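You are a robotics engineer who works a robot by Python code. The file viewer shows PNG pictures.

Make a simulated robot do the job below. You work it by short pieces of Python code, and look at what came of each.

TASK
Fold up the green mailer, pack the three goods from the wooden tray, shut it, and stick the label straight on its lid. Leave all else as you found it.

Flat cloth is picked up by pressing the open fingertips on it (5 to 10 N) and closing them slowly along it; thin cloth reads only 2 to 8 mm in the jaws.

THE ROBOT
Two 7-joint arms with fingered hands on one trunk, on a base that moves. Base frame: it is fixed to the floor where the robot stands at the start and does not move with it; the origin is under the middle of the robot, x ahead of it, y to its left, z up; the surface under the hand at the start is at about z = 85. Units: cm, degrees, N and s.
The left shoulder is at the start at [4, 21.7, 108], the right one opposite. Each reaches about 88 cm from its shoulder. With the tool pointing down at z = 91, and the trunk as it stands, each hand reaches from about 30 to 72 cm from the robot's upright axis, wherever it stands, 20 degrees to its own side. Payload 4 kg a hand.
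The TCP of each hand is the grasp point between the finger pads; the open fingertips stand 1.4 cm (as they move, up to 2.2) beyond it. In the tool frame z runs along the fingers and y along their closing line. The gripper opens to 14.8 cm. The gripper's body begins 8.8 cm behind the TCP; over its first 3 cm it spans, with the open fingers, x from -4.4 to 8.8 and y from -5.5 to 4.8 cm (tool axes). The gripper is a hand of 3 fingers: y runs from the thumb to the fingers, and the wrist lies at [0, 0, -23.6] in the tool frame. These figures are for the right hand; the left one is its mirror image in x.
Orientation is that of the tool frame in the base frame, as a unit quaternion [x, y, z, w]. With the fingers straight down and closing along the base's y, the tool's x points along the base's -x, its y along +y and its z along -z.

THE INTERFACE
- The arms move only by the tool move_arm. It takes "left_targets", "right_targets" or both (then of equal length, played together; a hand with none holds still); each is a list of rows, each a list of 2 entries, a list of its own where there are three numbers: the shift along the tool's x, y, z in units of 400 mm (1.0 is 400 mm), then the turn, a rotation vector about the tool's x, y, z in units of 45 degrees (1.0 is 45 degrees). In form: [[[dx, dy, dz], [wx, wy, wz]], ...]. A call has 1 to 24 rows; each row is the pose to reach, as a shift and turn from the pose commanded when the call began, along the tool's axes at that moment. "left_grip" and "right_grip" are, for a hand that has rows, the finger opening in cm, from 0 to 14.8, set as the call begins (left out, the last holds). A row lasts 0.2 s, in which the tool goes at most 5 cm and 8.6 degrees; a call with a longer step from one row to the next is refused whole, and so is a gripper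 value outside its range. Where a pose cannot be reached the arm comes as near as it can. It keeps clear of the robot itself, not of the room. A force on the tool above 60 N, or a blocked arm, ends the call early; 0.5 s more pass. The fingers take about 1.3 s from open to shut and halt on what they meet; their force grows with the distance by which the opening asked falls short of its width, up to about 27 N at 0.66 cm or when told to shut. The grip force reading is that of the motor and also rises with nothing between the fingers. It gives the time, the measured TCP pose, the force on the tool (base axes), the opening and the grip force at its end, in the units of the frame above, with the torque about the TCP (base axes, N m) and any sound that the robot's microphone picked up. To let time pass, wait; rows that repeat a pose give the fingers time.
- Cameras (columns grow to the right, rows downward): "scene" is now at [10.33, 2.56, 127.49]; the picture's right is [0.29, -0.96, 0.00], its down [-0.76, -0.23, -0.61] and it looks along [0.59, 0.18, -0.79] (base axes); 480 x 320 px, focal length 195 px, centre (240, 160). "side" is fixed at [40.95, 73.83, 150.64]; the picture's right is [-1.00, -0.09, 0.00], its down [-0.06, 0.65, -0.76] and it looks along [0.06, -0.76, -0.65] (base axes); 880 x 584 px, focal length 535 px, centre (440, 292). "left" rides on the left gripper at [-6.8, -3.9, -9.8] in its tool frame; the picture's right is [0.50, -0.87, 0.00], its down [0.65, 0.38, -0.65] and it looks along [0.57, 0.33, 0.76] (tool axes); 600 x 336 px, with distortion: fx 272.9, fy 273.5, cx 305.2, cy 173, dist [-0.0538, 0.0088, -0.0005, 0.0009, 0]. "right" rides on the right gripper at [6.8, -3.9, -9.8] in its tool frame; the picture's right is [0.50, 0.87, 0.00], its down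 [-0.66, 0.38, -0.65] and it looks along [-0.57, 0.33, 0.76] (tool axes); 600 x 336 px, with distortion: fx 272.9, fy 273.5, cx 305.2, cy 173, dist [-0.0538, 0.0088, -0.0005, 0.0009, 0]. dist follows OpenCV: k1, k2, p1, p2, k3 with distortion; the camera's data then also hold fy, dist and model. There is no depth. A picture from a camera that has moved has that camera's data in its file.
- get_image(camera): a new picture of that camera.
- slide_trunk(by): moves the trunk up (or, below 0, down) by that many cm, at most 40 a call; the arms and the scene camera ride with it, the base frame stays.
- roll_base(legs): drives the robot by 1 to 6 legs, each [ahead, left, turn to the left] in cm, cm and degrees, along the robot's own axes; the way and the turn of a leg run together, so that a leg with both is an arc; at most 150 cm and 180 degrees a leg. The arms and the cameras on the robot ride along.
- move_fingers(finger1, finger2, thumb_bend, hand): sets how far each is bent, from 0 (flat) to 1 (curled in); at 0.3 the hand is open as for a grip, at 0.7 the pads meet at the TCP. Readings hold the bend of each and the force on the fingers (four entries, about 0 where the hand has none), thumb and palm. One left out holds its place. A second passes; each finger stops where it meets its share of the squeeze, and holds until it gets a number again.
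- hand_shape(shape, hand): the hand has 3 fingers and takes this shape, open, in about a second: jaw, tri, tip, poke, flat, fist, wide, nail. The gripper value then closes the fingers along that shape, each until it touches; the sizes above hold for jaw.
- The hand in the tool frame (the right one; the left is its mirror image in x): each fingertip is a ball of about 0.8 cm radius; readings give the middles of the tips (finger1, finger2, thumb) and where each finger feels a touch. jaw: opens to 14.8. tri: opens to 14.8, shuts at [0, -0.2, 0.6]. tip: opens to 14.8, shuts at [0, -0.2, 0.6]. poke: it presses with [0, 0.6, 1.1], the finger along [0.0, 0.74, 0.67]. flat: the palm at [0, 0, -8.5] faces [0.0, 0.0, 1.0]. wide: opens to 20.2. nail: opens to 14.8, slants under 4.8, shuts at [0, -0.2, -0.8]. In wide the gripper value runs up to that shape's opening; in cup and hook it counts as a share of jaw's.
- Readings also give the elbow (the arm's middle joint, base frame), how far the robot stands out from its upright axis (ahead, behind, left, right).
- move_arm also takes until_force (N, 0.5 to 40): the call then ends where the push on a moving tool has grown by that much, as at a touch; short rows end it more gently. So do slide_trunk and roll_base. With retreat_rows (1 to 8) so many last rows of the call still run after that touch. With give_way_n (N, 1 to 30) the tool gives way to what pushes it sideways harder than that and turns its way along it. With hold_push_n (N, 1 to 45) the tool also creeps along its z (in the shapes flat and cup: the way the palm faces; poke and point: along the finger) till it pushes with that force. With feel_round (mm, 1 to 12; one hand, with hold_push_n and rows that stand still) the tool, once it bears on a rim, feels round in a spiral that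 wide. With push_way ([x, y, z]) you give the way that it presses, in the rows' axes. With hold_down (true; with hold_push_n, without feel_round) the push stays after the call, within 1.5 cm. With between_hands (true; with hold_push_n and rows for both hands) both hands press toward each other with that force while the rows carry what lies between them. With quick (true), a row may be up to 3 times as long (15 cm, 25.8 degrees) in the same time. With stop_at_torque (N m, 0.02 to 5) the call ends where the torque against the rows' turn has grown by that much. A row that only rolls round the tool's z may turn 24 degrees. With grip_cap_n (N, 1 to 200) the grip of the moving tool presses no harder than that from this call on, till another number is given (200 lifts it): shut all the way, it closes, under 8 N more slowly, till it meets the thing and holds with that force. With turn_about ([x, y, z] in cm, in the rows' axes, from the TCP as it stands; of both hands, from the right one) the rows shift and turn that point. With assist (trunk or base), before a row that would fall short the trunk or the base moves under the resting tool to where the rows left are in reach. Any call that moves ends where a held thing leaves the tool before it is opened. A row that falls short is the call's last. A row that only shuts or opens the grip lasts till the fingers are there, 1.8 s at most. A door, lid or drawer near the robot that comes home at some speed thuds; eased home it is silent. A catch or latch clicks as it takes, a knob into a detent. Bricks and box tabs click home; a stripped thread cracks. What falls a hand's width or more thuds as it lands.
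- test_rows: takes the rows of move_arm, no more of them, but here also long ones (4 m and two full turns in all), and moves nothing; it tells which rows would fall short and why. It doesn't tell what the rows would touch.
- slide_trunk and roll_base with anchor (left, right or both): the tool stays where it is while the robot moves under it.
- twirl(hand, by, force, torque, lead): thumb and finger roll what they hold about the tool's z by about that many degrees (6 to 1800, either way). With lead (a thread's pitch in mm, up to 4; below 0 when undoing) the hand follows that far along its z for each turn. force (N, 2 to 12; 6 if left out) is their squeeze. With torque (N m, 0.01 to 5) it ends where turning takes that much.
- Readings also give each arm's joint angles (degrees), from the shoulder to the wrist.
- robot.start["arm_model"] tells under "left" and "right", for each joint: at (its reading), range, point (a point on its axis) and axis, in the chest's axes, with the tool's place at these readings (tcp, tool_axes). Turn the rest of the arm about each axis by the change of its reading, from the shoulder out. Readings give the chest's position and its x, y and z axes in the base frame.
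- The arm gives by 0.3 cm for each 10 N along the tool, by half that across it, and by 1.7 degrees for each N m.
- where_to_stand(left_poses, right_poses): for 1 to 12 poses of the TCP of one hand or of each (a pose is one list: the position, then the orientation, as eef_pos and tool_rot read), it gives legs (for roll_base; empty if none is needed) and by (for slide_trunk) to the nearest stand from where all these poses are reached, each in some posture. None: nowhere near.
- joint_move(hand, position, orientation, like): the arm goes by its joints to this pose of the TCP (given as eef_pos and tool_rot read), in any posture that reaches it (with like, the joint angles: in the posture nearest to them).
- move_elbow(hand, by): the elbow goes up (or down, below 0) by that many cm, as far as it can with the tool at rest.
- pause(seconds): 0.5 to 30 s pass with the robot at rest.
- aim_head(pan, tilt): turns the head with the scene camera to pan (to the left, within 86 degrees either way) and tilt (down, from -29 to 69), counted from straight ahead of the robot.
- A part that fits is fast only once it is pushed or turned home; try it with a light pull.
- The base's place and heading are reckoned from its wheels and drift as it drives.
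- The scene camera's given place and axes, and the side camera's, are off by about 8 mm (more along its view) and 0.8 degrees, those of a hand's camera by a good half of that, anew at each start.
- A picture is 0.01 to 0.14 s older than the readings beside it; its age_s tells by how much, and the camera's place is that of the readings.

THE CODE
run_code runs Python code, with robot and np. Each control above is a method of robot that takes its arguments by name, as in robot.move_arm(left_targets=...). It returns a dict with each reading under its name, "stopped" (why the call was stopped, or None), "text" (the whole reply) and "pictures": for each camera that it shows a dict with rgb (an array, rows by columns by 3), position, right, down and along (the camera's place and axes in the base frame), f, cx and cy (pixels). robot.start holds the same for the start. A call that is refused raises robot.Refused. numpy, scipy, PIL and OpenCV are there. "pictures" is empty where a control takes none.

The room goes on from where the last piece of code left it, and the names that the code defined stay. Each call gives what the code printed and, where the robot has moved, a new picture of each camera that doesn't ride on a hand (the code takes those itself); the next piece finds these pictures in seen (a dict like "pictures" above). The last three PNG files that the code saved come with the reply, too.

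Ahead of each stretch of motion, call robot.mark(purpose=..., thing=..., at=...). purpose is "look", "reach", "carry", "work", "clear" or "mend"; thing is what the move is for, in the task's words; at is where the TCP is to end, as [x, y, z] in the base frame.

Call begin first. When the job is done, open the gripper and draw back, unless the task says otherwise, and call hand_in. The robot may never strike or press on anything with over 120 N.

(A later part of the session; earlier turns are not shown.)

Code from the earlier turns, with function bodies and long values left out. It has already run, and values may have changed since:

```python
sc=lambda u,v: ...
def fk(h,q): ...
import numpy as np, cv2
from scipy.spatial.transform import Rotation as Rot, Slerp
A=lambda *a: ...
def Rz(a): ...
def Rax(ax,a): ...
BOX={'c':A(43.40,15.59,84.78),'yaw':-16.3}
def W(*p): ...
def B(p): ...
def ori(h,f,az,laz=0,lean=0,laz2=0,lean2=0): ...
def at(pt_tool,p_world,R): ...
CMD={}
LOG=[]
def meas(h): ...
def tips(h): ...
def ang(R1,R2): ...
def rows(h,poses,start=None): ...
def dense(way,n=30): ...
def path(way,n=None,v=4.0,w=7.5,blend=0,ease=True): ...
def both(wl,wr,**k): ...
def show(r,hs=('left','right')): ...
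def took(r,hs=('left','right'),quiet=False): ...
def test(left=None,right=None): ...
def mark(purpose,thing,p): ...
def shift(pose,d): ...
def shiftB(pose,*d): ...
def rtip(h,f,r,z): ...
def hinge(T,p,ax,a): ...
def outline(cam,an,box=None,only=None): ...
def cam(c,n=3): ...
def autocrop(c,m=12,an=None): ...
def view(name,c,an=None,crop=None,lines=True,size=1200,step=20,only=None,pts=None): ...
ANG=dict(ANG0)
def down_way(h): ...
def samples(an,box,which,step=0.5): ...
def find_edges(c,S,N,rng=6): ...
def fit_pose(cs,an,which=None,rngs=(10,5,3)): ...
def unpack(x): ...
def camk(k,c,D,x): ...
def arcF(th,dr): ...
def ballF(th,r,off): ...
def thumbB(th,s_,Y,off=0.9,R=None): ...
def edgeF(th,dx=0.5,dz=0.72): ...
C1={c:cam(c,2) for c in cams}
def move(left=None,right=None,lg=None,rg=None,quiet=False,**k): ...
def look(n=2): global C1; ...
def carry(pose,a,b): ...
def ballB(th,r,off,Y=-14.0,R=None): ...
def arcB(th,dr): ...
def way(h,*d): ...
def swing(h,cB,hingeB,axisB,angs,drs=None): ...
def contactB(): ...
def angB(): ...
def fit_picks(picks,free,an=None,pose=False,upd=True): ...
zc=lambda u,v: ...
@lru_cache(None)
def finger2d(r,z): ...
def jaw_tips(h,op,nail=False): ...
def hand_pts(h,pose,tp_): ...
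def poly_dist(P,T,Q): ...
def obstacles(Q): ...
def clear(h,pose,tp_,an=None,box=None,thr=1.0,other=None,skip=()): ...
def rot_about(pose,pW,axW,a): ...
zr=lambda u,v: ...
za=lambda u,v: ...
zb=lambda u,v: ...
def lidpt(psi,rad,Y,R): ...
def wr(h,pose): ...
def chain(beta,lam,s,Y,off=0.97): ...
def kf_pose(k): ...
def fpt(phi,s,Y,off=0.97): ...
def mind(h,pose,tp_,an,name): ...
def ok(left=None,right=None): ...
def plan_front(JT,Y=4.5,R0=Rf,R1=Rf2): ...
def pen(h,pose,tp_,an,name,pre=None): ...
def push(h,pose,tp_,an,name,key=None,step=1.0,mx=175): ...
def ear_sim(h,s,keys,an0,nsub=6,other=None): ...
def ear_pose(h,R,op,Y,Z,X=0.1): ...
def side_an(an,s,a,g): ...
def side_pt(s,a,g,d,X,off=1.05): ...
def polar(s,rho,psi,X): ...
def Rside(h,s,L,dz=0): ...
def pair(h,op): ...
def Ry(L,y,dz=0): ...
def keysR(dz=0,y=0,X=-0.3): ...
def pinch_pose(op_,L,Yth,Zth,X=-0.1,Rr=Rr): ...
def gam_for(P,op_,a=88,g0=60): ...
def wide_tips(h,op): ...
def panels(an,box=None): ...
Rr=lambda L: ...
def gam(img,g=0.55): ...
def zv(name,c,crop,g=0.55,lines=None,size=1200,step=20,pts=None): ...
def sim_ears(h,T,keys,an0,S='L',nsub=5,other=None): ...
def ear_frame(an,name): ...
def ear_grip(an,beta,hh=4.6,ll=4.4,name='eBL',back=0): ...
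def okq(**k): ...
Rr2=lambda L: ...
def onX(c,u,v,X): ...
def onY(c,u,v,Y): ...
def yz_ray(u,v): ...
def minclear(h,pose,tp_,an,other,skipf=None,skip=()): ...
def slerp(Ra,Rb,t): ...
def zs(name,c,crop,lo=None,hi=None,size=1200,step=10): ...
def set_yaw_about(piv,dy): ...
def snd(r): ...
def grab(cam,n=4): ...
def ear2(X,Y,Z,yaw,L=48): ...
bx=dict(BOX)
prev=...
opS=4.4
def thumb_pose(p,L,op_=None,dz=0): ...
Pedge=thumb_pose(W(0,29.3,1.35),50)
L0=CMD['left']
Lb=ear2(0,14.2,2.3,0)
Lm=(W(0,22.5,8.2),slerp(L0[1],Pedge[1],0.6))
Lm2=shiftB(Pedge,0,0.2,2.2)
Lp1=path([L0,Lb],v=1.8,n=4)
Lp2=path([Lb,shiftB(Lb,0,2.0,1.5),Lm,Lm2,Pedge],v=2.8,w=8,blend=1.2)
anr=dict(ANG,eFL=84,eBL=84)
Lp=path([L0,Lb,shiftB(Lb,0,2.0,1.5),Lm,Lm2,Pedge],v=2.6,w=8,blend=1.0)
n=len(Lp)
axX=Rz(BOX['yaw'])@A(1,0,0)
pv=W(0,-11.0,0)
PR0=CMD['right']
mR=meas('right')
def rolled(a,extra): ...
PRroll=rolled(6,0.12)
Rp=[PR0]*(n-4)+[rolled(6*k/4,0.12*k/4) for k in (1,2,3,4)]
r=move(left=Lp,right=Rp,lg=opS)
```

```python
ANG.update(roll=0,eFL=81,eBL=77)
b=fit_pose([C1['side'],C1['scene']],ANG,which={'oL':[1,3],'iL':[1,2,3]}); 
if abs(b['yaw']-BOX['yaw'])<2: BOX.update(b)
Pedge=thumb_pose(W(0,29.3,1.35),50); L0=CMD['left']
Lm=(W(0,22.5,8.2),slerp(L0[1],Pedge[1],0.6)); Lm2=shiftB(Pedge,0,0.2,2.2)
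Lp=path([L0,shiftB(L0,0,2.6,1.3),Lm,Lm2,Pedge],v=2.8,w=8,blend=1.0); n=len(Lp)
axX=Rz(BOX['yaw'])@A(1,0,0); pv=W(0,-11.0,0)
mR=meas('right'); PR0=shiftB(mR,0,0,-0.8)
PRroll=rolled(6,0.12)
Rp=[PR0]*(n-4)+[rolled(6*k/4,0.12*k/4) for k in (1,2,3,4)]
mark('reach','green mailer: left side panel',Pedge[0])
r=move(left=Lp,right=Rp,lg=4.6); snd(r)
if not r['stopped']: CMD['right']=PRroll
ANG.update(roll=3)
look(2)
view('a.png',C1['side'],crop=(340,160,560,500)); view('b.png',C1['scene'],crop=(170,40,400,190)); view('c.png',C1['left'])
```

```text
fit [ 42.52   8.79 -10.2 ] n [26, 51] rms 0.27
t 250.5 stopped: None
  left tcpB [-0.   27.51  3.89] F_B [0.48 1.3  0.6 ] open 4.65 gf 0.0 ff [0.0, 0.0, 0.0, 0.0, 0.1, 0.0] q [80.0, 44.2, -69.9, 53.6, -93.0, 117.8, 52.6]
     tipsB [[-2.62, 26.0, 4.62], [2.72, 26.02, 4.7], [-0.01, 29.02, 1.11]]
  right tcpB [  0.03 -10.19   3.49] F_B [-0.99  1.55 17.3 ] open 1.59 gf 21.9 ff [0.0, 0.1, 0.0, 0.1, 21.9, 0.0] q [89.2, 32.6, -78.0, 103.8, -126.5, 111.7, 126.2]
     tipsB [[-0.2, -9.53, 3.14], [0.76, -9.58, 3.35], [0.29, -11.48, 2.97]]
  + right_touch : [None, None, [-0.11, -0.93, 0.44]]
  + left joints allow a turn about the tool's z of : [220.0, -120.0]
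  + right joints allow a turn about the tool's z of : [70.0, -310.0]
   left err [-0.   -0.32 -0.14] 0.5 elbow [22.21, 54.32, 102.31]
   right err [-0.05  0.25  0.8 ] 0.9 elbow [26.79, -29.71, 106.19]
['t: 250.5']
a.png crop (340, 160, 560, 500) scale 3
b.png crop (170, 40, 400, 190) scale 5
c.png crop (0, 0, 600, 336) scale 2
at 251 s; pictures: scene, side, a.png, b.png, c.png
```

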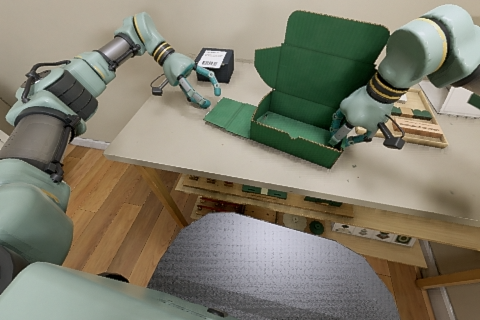

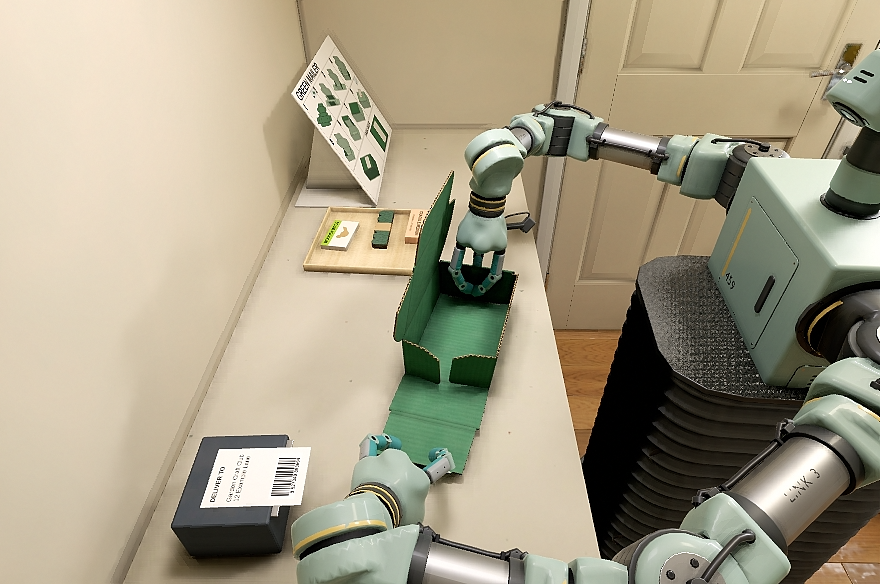

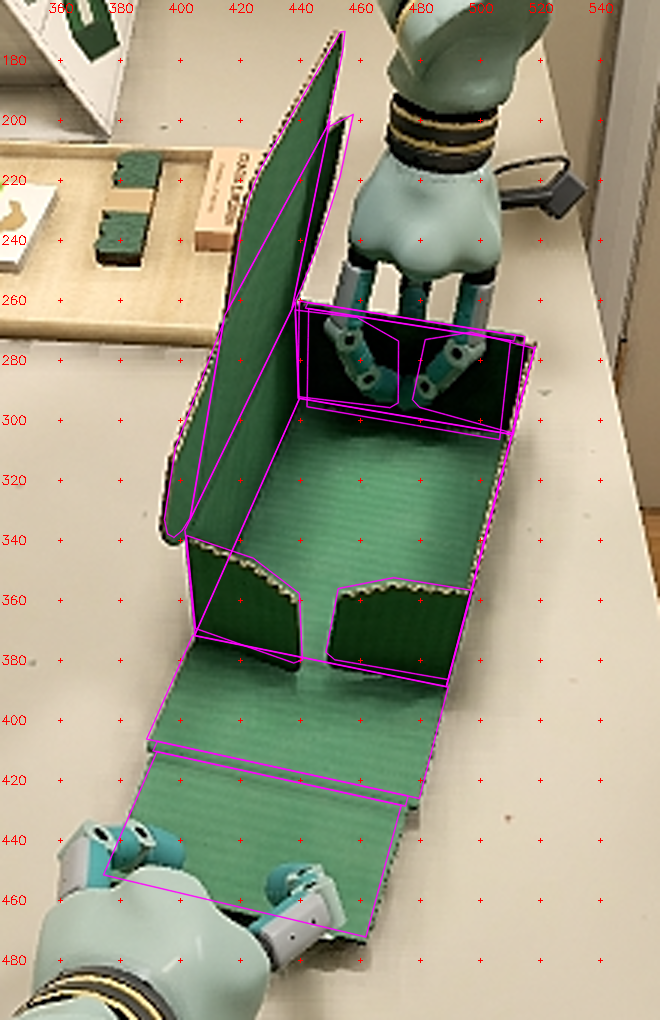

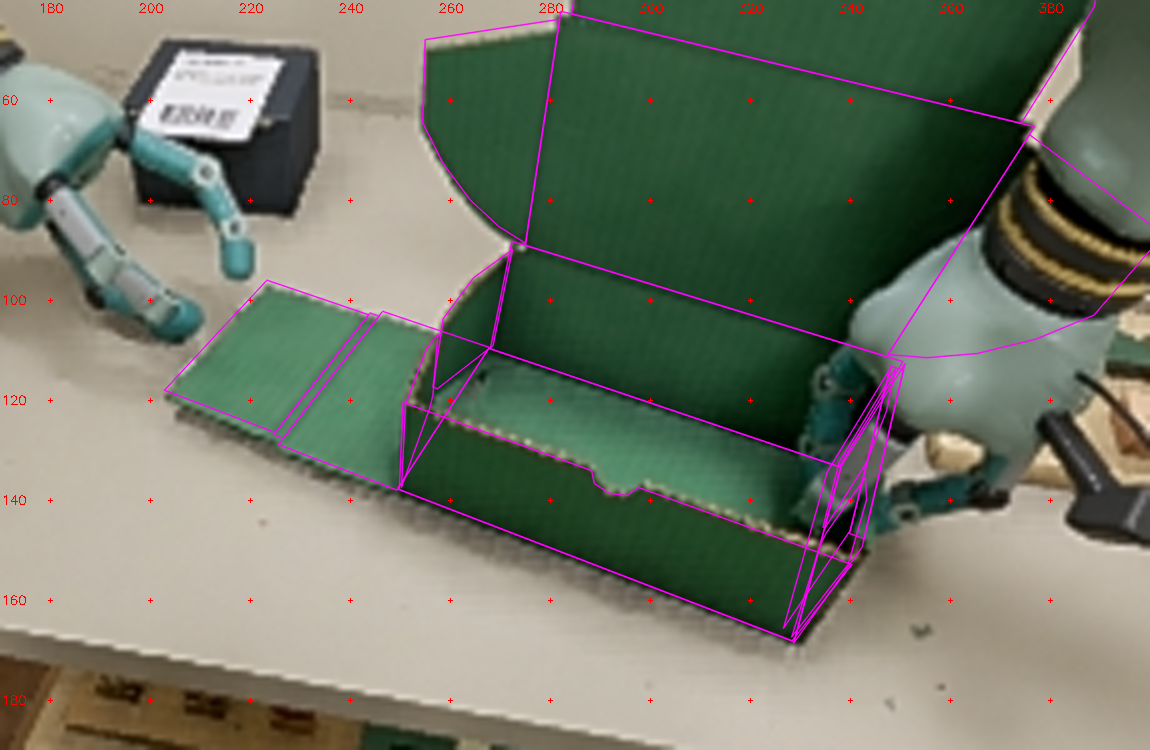

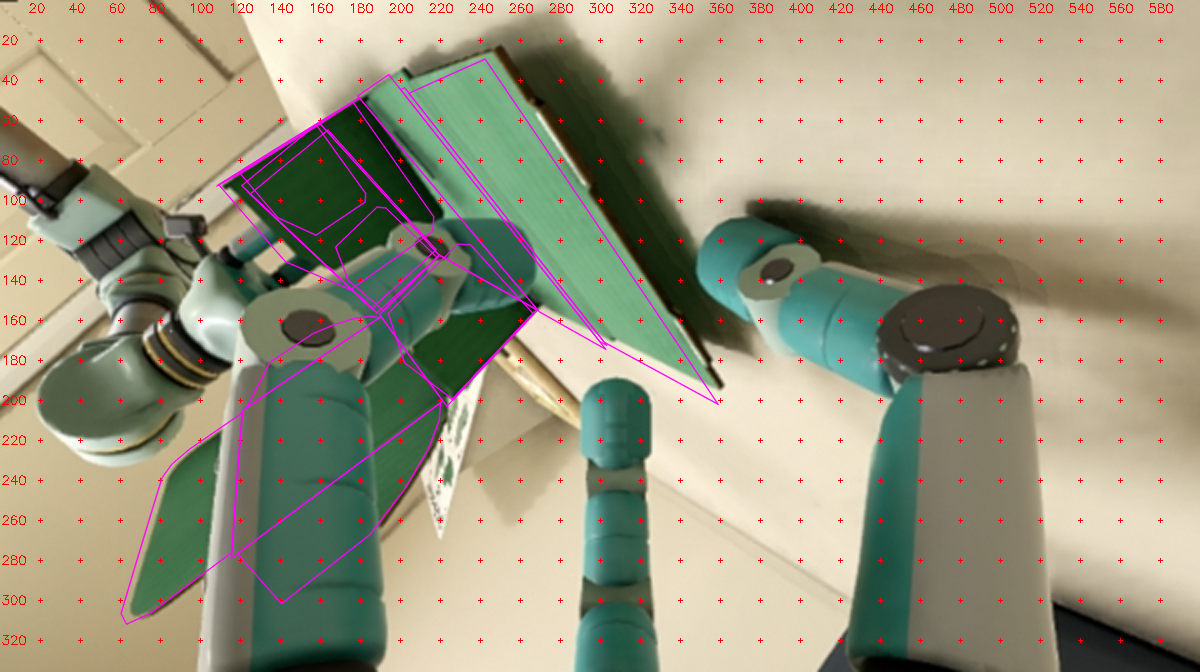

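```python
L0=CMD['left']
Pin=thumb_pose(W(0,24.7,1.3),50); Pup=thumb_pose(polar(1,13.7,11,0),50)
Lp=[shiftB(L0,0,-0.6,0),shiftB(L0,0,-1.4,0)]+path([shiftB(L0,0,-1.4,0),Pin],n=3,ease=False)+path([Pin,Pup],n=3,ease=False)
Rmore=rolled(8,0.17); Rflat=shiftB(mR,0,0,-0.25)
Rp=[Rmore]*6+path([Rmore,Rflat],n=2)
mark('work','green mailer: left side panel',Pup[0])
r=move(left=Lp,right=Rp); snd(r)
if not r['stopped']: CMD['right']=Rflat
ANG.update(roll=0,oL=14)
look(2)
view('a.png',C1['side'],crop=(340,160,560,500)); view('b.png',C1['scene'],crop=(170,40,400,190)); view('c.png',C1['left'])
```

```text
t 253.3 stopped: None
  left tcpB [ 0.04 22.74  5.65] F_B [-0.07  0.39 -0.4 ] open 4.63 gf 0.1 ff [0.0, 0.0, 0.0, 0.0, 0.6, 0.1] q [78.7, 44.1, -66.1, 64.3, -91.5, 111.7, 66.0]
     tipsB [[-2.56, 21.23, 6.4], [2.78, 21.25, 6.43], [0.01, 24.26, 2.88]]
  right tcpB [-0.01 -9.99  3.57] F_B [-0.02 -3.26  6.  ] open 1.52 gf 22.1 ff [0.1, 0.0, 0.0, 0.0, 22.3, 0.0] q [92.7, 28.8, -82.3, 100.8, -127.5, 116.1, 125.2]
     tipsB [[-0.25, -9.44, 3.15], [0.77, -9.46, 3.44], [0.24, -11.52, 3.11]]
  + left_touch : [None, None, [-0.02, -2.63, -0.19]]
  + right_touch : [None, None, [-0.1, -1.02, 0.34]]
  + left joints allow a turn about the tool's z of : [230.0, -100.0]
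  + right joints allow a turn about the tool's z of : [70.0, -300.0]
   left err [0.04 0.01 0.2 ] 0.3 elbow [22.54, 54.13, 101.87]
   right err [-0.08 -0.05  0.22] 0.3 elbow [27.91, -27.51, 107.98]
['t: 253.3']
a.png crop (340, 160, 560, 500) scale 3
b.png crop (170, 40, 400, 190) scale 5
c.png crop (0, 0, 600, 336) scale 2
at 253 s; pictures: scene, side, a.png, b.png, c.png
```

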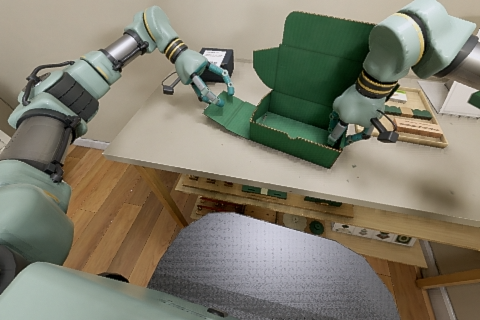

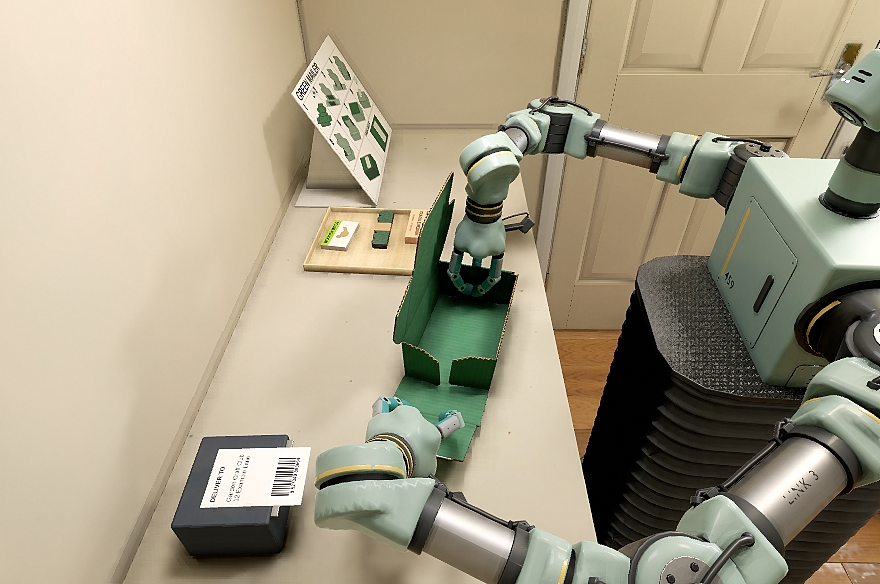

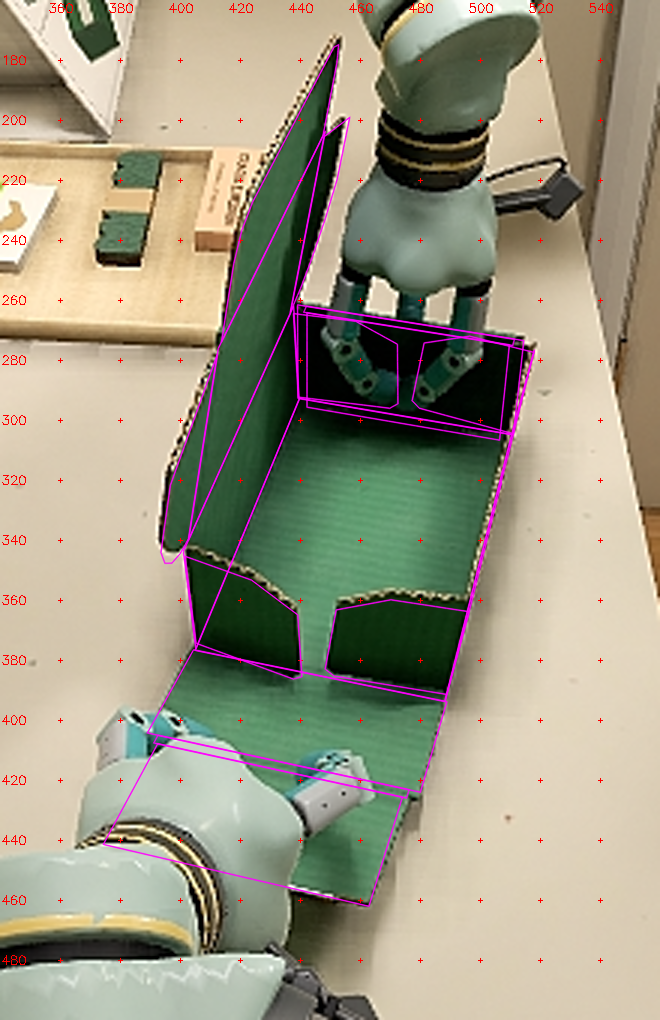

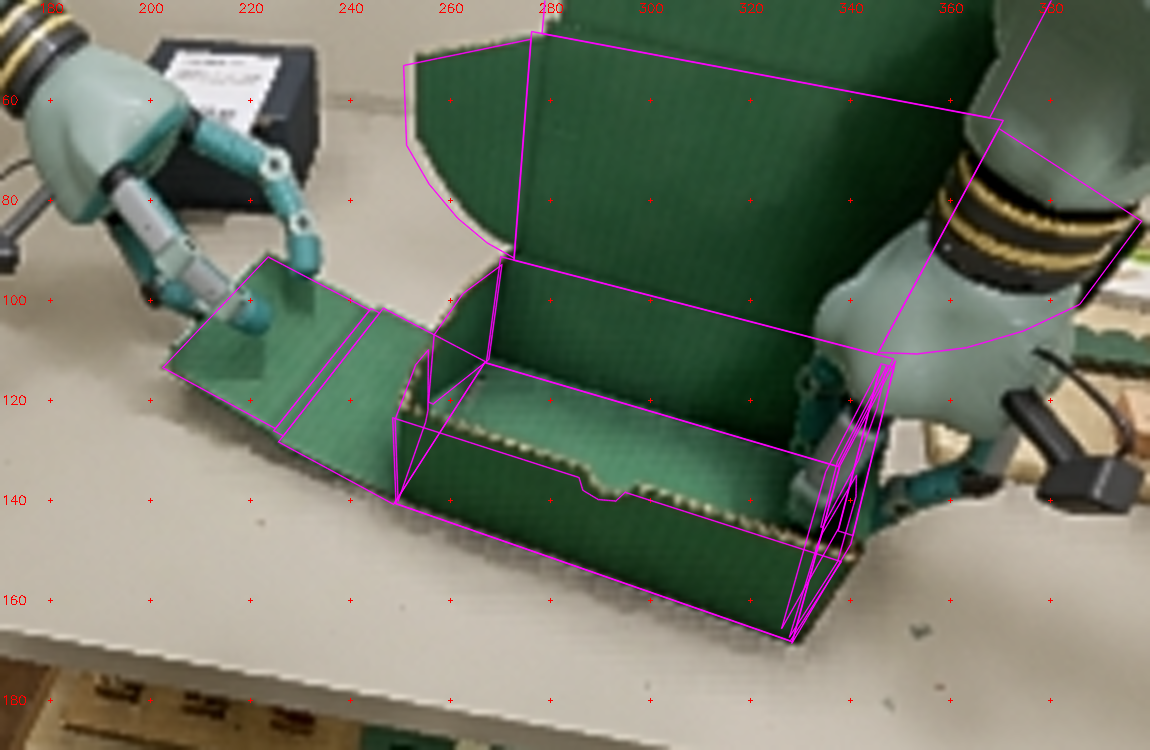

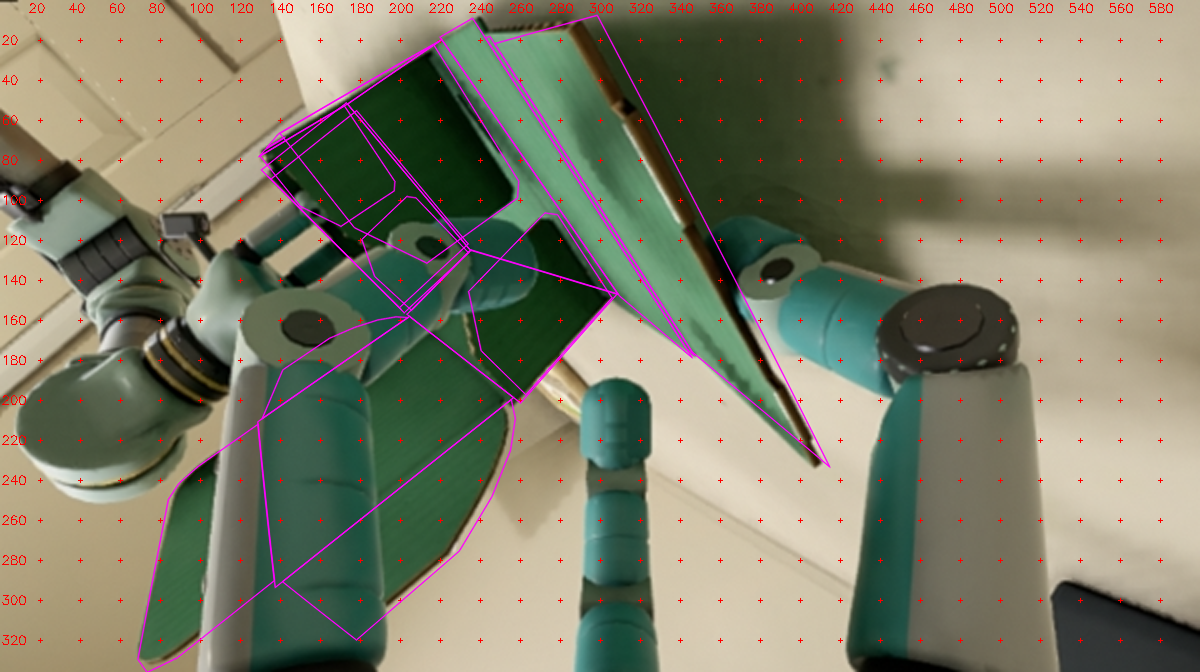

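```python
opF=5.6; TF=wide_tips('right',opF)
RF=ori('right',2,-90+4,214,13)
Pf=at((TF[0]+TF[2])/2,W(-1.7,-2.9,0.5),RF)
print([B(Pf[0]+Pf[1]@t).round(2).tolist() for t in TF],B(Pf[0]))
R0=CMD['right']
Pa=(W(-0.2,-9.9,10.6),slerp(R0[1],RF,0.6)); Pb=(W(-0.4,-2.0,10.4),RF); Pc=shiftB(Pf,0,0,1.2)
Rp=[shiftB(R0,0,0,0.25)]+path([shiftB(R0,0,0,0.25),Pa,Pb,Pc],v=2.6,w=6,blend=1.2)+path([Pc,Pf],n=2)
for i,P in enumerate(Rp): print(i,B(P[0]).round(1),clear('right',P,TF,dict(ANG,Bk=86),thr=0.9,skip=('oR','eFR','eBR','table')))
print(ok(right=Rp))
```

```text
[[-3.44, -0.32, 0.5], [2.66, 0.04, 1.71], [0.04, -5.48, 0.5]] [-0.36 -1.99  1.49]
0 [ 0.1 -9.9  3.6] wrist/tuck 0.2 f0_tip/iR 0.6 f0_dist/iR 0.7
1 [ 0.  -9.9  4.9] f0_tip/iR 0.6 f0_dist/iR 0.7
2 [-0.1 -9.9  7.3] f0_tip/iR 0.7 f0_dist/iR 0.8
3 [-0.2 -9.9  9.7] 
4 [-0.2 -8.  10.6] 
5 [-0.3 -5.6 10.5] 
6 [-0.4 -3.2 10.4] 
7 [-0.4 -2.   8.8] 
8 [-0.4 -2.   6.4] 
9 [-0.4 -2.   4. ] f0_mid/F 0.5 f2_mid/iR 0.6 f2_mid/sR 0.6
10 [-0.4 -2.   2.7] f0_mid/F -0.1 f0_tip/base 0.5 f2_tip/base 0.5 f0_prox/F 0.5 f2_mid/iR 0.6 f0_dist/base 0.8 f2_dist/base 0.8
11 [-0.4 -2.   2.1] f0_mid/F -0.1 f0_tip/base -0.1 f2_tip/base -0.1 f0_dist/base 0.2 f2_dist/base 0.2 f0_prox/F 0.4 f2_mid/iR 0.6
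12 [-0.4 -2.   1.5] f0_tip/base -0.7 f2_tip/base -0.7 f0_dist/base -0.4 f2_dist/base -0.4 f0_mid/F -0.2 f0_prox/F 0.2 f1_tip/base 0.5 f2_mid/iR 0.6
OK
at 253 s; pictures: scene, side
```

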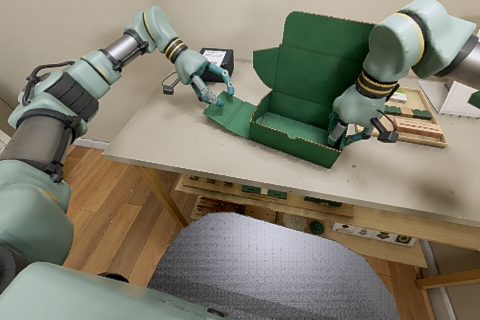

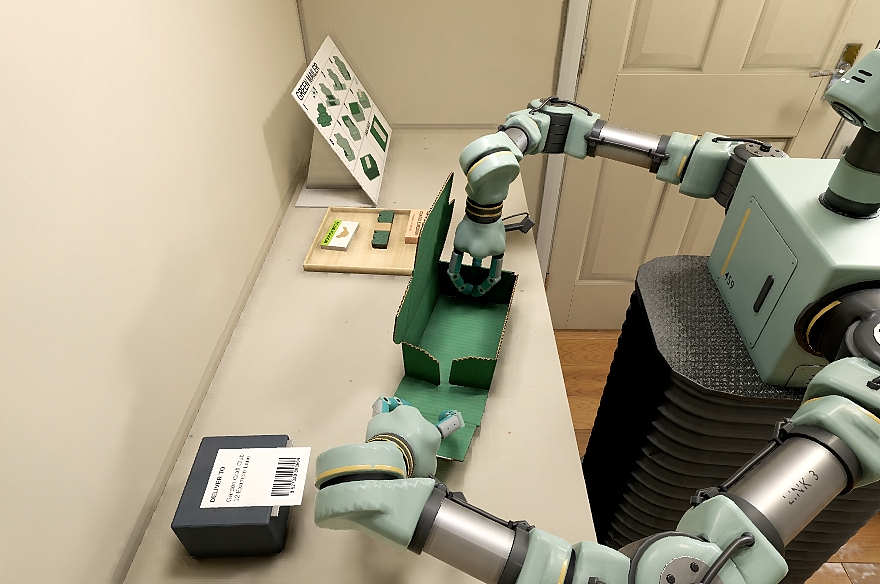

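```python
Pf=at((TF[0]+TF[2])/2,W(-0.8,-2.7,0.5),RF); Pb=(W(0.3,-1.8,10.4),RF); Pc=shiftB(Pf,0,0,1.2)
print(clear('right',Pf,TF,dict(ANG,Bk=87),thr=1.2,skip=('oR','eFR','eBR','table','base')))
print(clear('right',Pb,TF,dict(ANG,Bk=87),thr=1.2,skip=('oR','eFR','eBR','table','base')))
P1=shiftB(R0,0,0.4,1.6)
mark('reach','green mailer: floor',Pf[0])
r=move(right=[shiftB(R0,0,0,0.25),shiftB(R0,0,0.3,0.7),P1],rg=opF); snd(r)
look(2)
zv('a.png',C1['right'],(100,0,600,336),g=0.6); zv('b.png',C1['side'],(400,230,540,330),g=0.5)
```

```text
f0_mid/F 0.7 f2_mid/iR 0.8 cam/F 1.0 f0_prox/F 1.1
f1_mid/lid 0.5 f1_prox/lid 1.0
t 254.5 stopped: None
  right tcpB [-0.05 -9.44  4.73] F_B [ 0.5  -0.52  0.3 ] open 7.01 gf 0.0 ff [0.5, 0.0, 0.1, 0.0, 0.3, 0.1] q [94.1, 28.0, -82.1, 100.0, -126.6, 117.1, 124.8]
     tipsB [[-4.29, -7.84, 4.21], [2.72, -7.34, 4.4], [0.67, -13.87, 3.96]]
  + right_touch : [[4.2, 1.77, 1.36], None, [-0.09, -3.79, 0.42]]
  + right joints allow a turn about the tool's z of : [70.0, -300.0]
   right err [-0.13  0.1  -0.22] 0.0 elbow [27.92, -27.11, 108.74]
['t: 254.5']
at 256 s; pictures: scene, side, a.png, b.png
```

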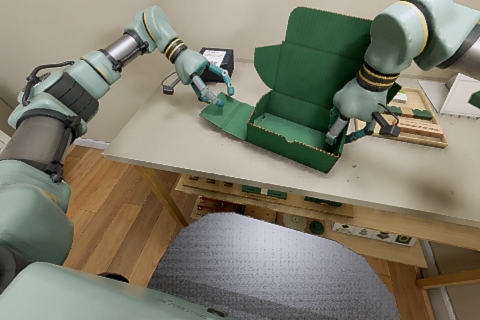

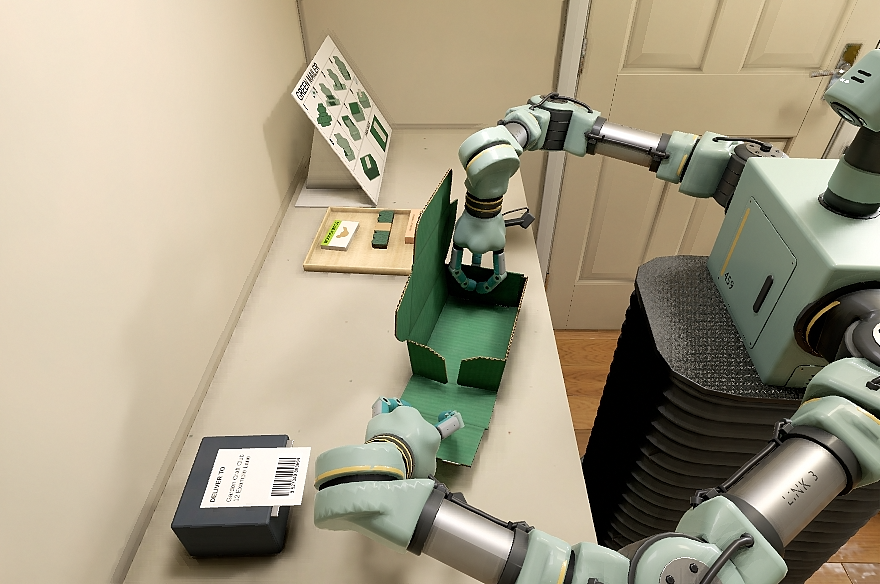

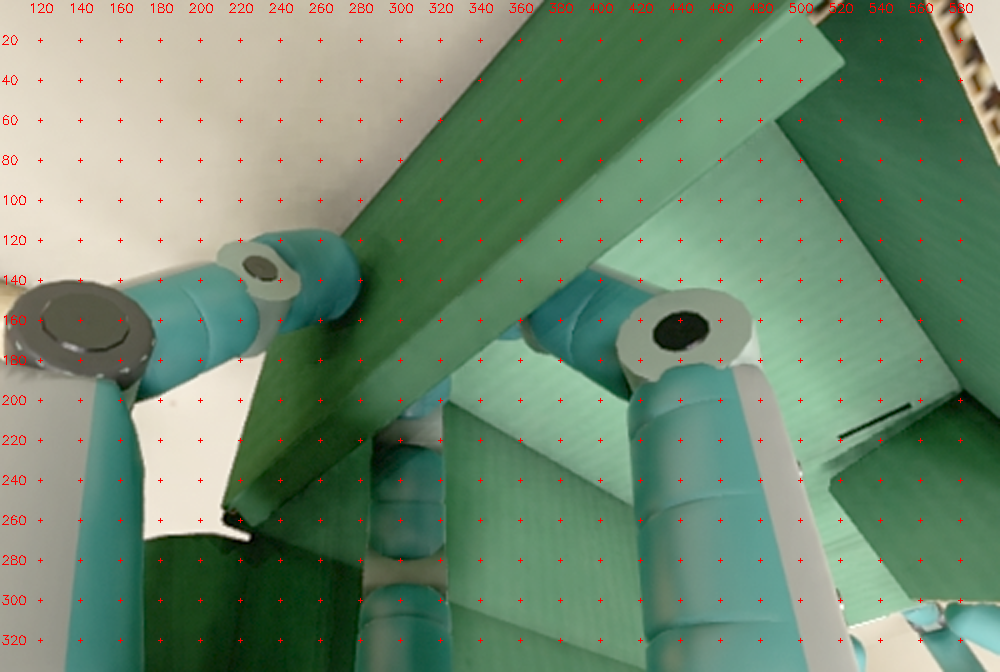

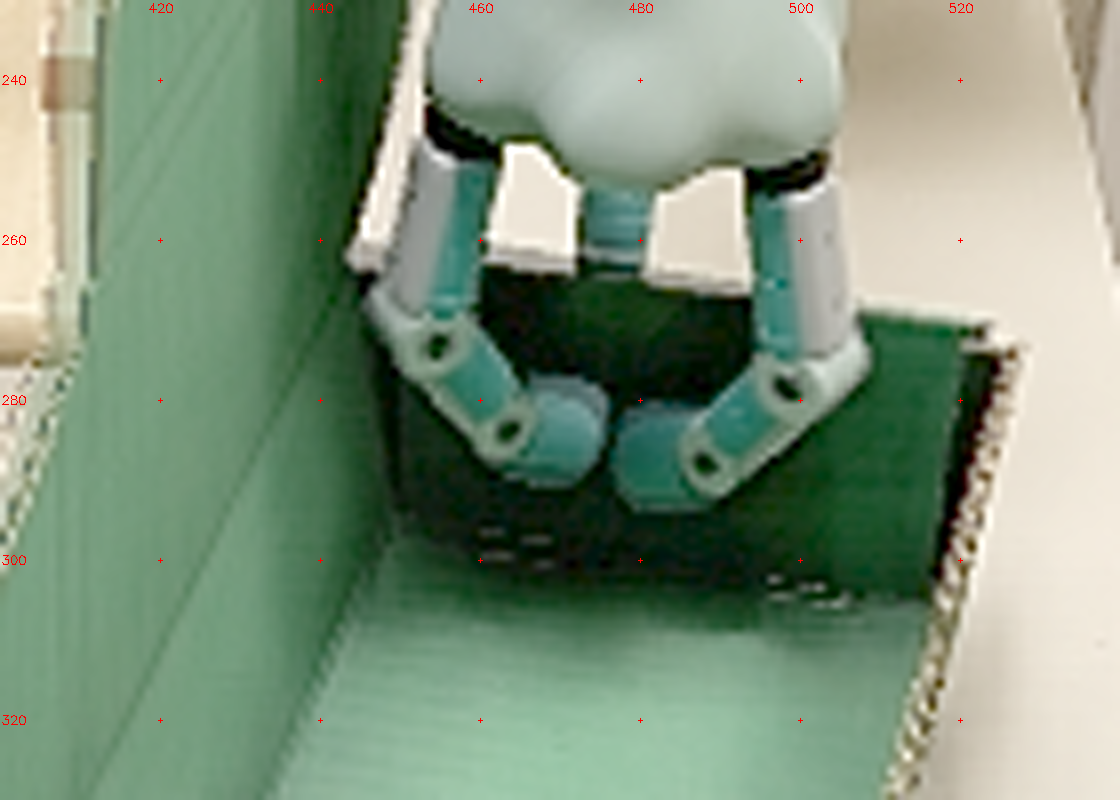

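```python
r=took(robot.pause(seconds=0.5)); snd(r); print(r['right_fingertips'],r['right_bend'],r['right_shape'])
look(3)
ANG.update(Bk=84)
b=fit_pose([C1['side'],C1['scene']],ANG,which={'oL':[1,3],'iL':[1,3],'F':[8]},rngs=(16,10,5,3))
zv('a.png',C1['right'],(100,0,600,336),g=0.6); zv('b.png',C1['side'],(400,230,540,330),g=0.5)
BOX.update(b); view('c.png',C1['side'],crop=(340,160,560,500))
```

```text
t 256.3 stopped: None
  left tcpB [ 0.08 22.89  5.58] F_B [-0.45  0.22 -0.2 ] open 4.5 gf 0.1 ff [0.0, 0.0, 0.1, 0.0, 0.3, 0.1] q [78.7, 44.2, -66.1, 64.4, -91.5, 111.7, 66.0]
     tipsB [[-2.52, 21.38, 6.33], [2.82, 21.4, 6.36], [0.06, 24.41, 2.81]]
  right tcpB [-0.01 -9.47  4.82] F_B [ 0.74 -0.17  1.3 ] open 1.96 gf 2.0 ff [0.0, 2.0, 0.0, 0.0, 1.7, 0.1] q [94.2, 28.0, -82.1, 100.0, -126.6, 117.2, 124.7]
     tipsB [[-1.36, -8.97, 4.57], [0.23, -9.21, 4.64], [0.28, -11.41, 4.21]]
  + left_mean force : [0.04, 0.69, 0.03]
  + left_touch : [None, None, [0.02, -3.22, -1.54]]
  + right_mean force : [0.28, -0.05, 0.55]
  + right_touch : [None, [-0.11, -0.24, 0.2], [-0.13, -1.28, 0.54]]
['t: 256.3']
[[1.28, 0.68, 0.21], [-0.26, 0.21, 0.21], [0.03, -1.99, 0.51]] [0.68, 0.73, 0.63] wide
Traceback (most recent call last):
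  File "code183", line 4, in <module>
    b=fit_pose([C1['side'],C1['scene']],ANG,which={'oL':[1,3],'iL':[1,3],'F':[8]},rngs=(16,10,5,3))
ValueError: need at least one array to concatenate
at 257 s; pictures: scene, side
```

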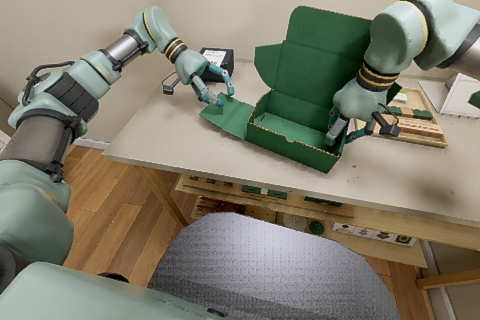

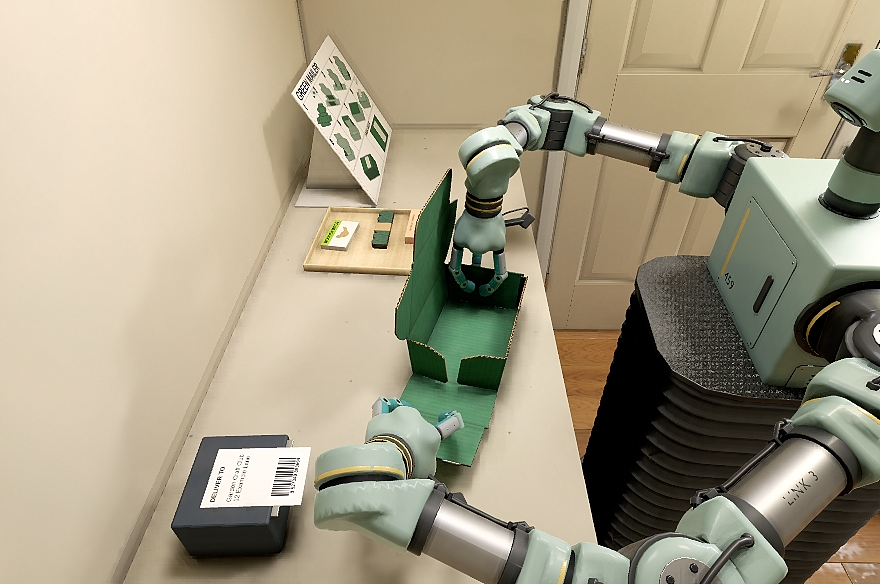

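```python
BOX['c']=W(-1.4,0.3,0)
view('a.png',C1['side'],crop=(380,240,560,480),step=10); view('b.png',C1['scene'],crop=(190,60,370,190),step=10)
zv('c.png',C1['right'],(100,0,600,336),g=0.6,lines=outline(C1['right'],ANG,only=['oR','sR','F','base','Bk']))
```

```text
a.png crop (380, 240, 560, 480) scale 5
b.png crop (190, 60, 370, 190) scale 6
at 257 s; pictures: a.png, b.png, c.png
```

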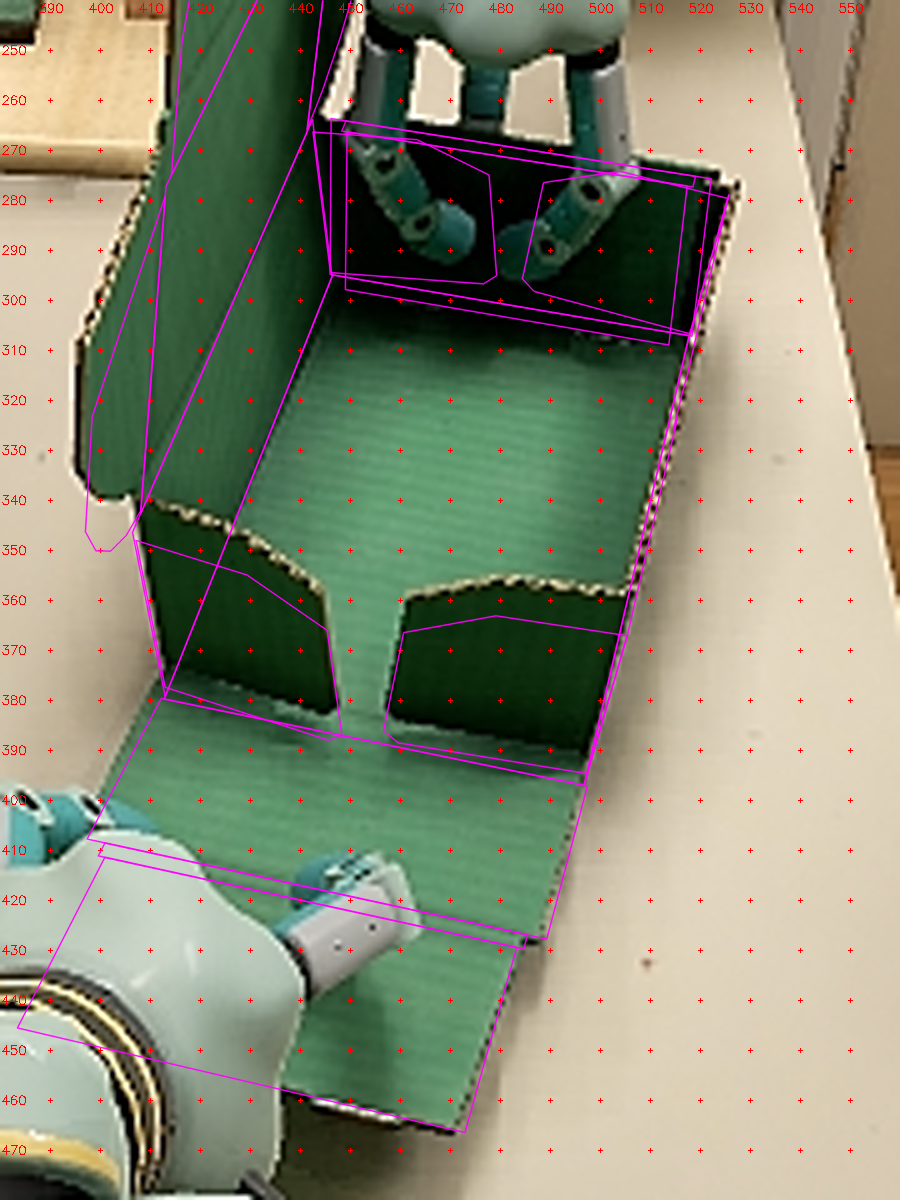

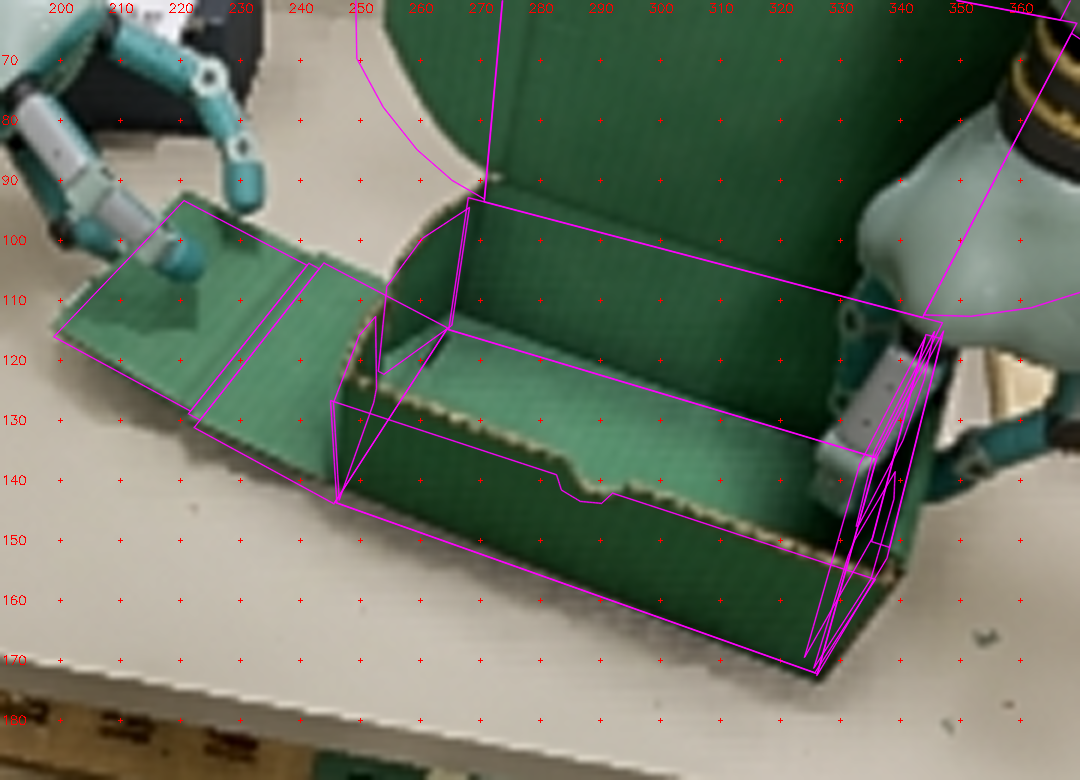

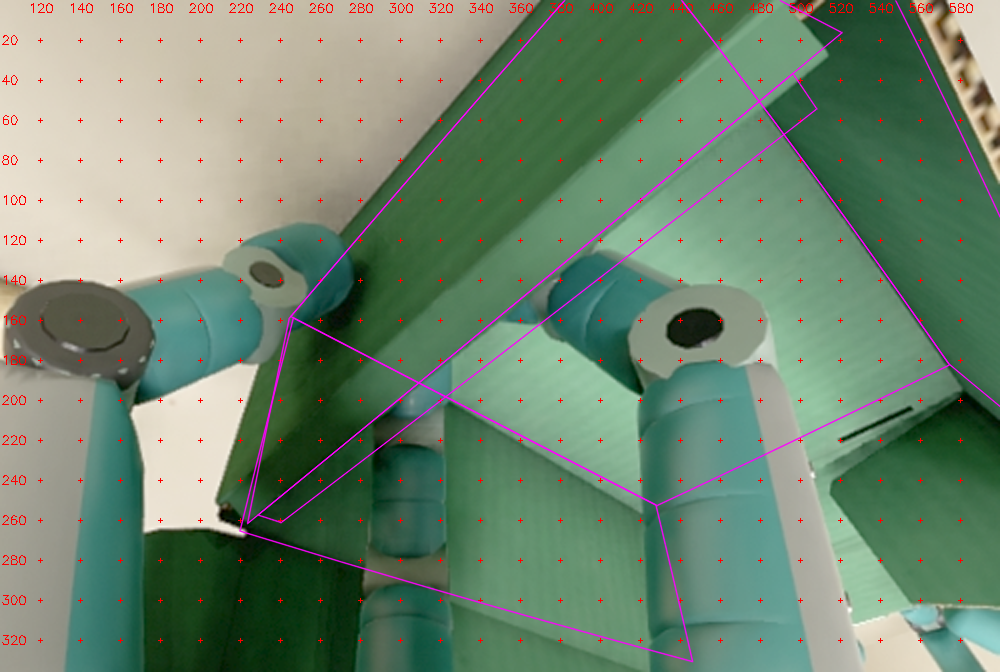

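```python
print([k for k in robot.start])
ANG.update(roll=2.5,oL=10,Bk=82)
picks=[('side','F',1,(505.5,358.5)),('side','F',7,(528,277)),('side','F',0,(497,391)),('side','Bk',1,(406.5,337.5)),('side','Bk',0,(412,375)),('side','Bk',2,(442.5,263.5)),
('side','oL',3,(488.5,428)),('side','iL',3,(471.5,466.5)),('scene','F',8,(326.5,173.5)),('scene','F',7,(339,156)),('scene','F',1,(248,122.5)),('scene','Bk',0,(265.5,112.5)),('scene','iL',3,(198.7,114)),('scene','iL',2,(221,92.3)),('scene','oL',2,(243.5,102.3)),('scene','Bk',1,(271,90))]
an=fit_picks(picks,['roll','oL','F','Bk'],pose=True)
view('a.png',C1['side'],crop=(380,160,560,480),step=10); view('b.png',C1['scene'],crop=(190,0,400,190),step=10)
zv('c.png',C1['right'],(100,0,600,336),g=0.6,lines=outline(C1['right'],ANG,only=['oR','sR','F','base','Bk']))
```

```text
['stopped', 'text', 't', 'left_eef_pos', 'left_tool_rot', 'left_ft_force', 'left_moment', 'left_opening', 'left_gripper_force', 'left_shape', 'left_bend', 'left_finger forces', 'left_fingertips', 'left_joint angles', 'left_elbow', 'right_eef_pos', 'right_tool_rot', 'right_ft_force', 'right_moment', 'right_opening', 'right_gripper_force', 'right_shape', 'right_bend', 'right_finger forces', 'right_fingertips', 'right_joint angles', 'right_elbow', 'trunk travel left (down, up)', 'robot x, y, heading', 'stands out', 'chest position', 'chest axes', 'head pan, tilt', 'pictures', 'arm_model']
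{'roll': np.float64(3.2), 'oL': np.float64(6.7), 'F': np.float64(84.6), 'Bk': np.float64(83.0)} {'c': array([41.17,  9.24, 85.  ]), 'yaw': np.float64(-10.590395071291246)} [-0.3  0.7 -2.2  0.3  0.1 -0.  -0.4  0.4  0.7 -1.7  0.5 -1.5  0.3 -3.2  0.   0.  -0.6 -1.1 -1.   1.  -0.8  0.5  0.2 -0.7  0.1  1.3 -0.3  0.4  0.8 -0.5 -0.4
 -0.7]
a.png crop (380, 160, 560, 480) scale 3
b.png crop (190, 0, 400, 190) scale 5
at 257 s; pictures: a.png, b.png, c.png
```

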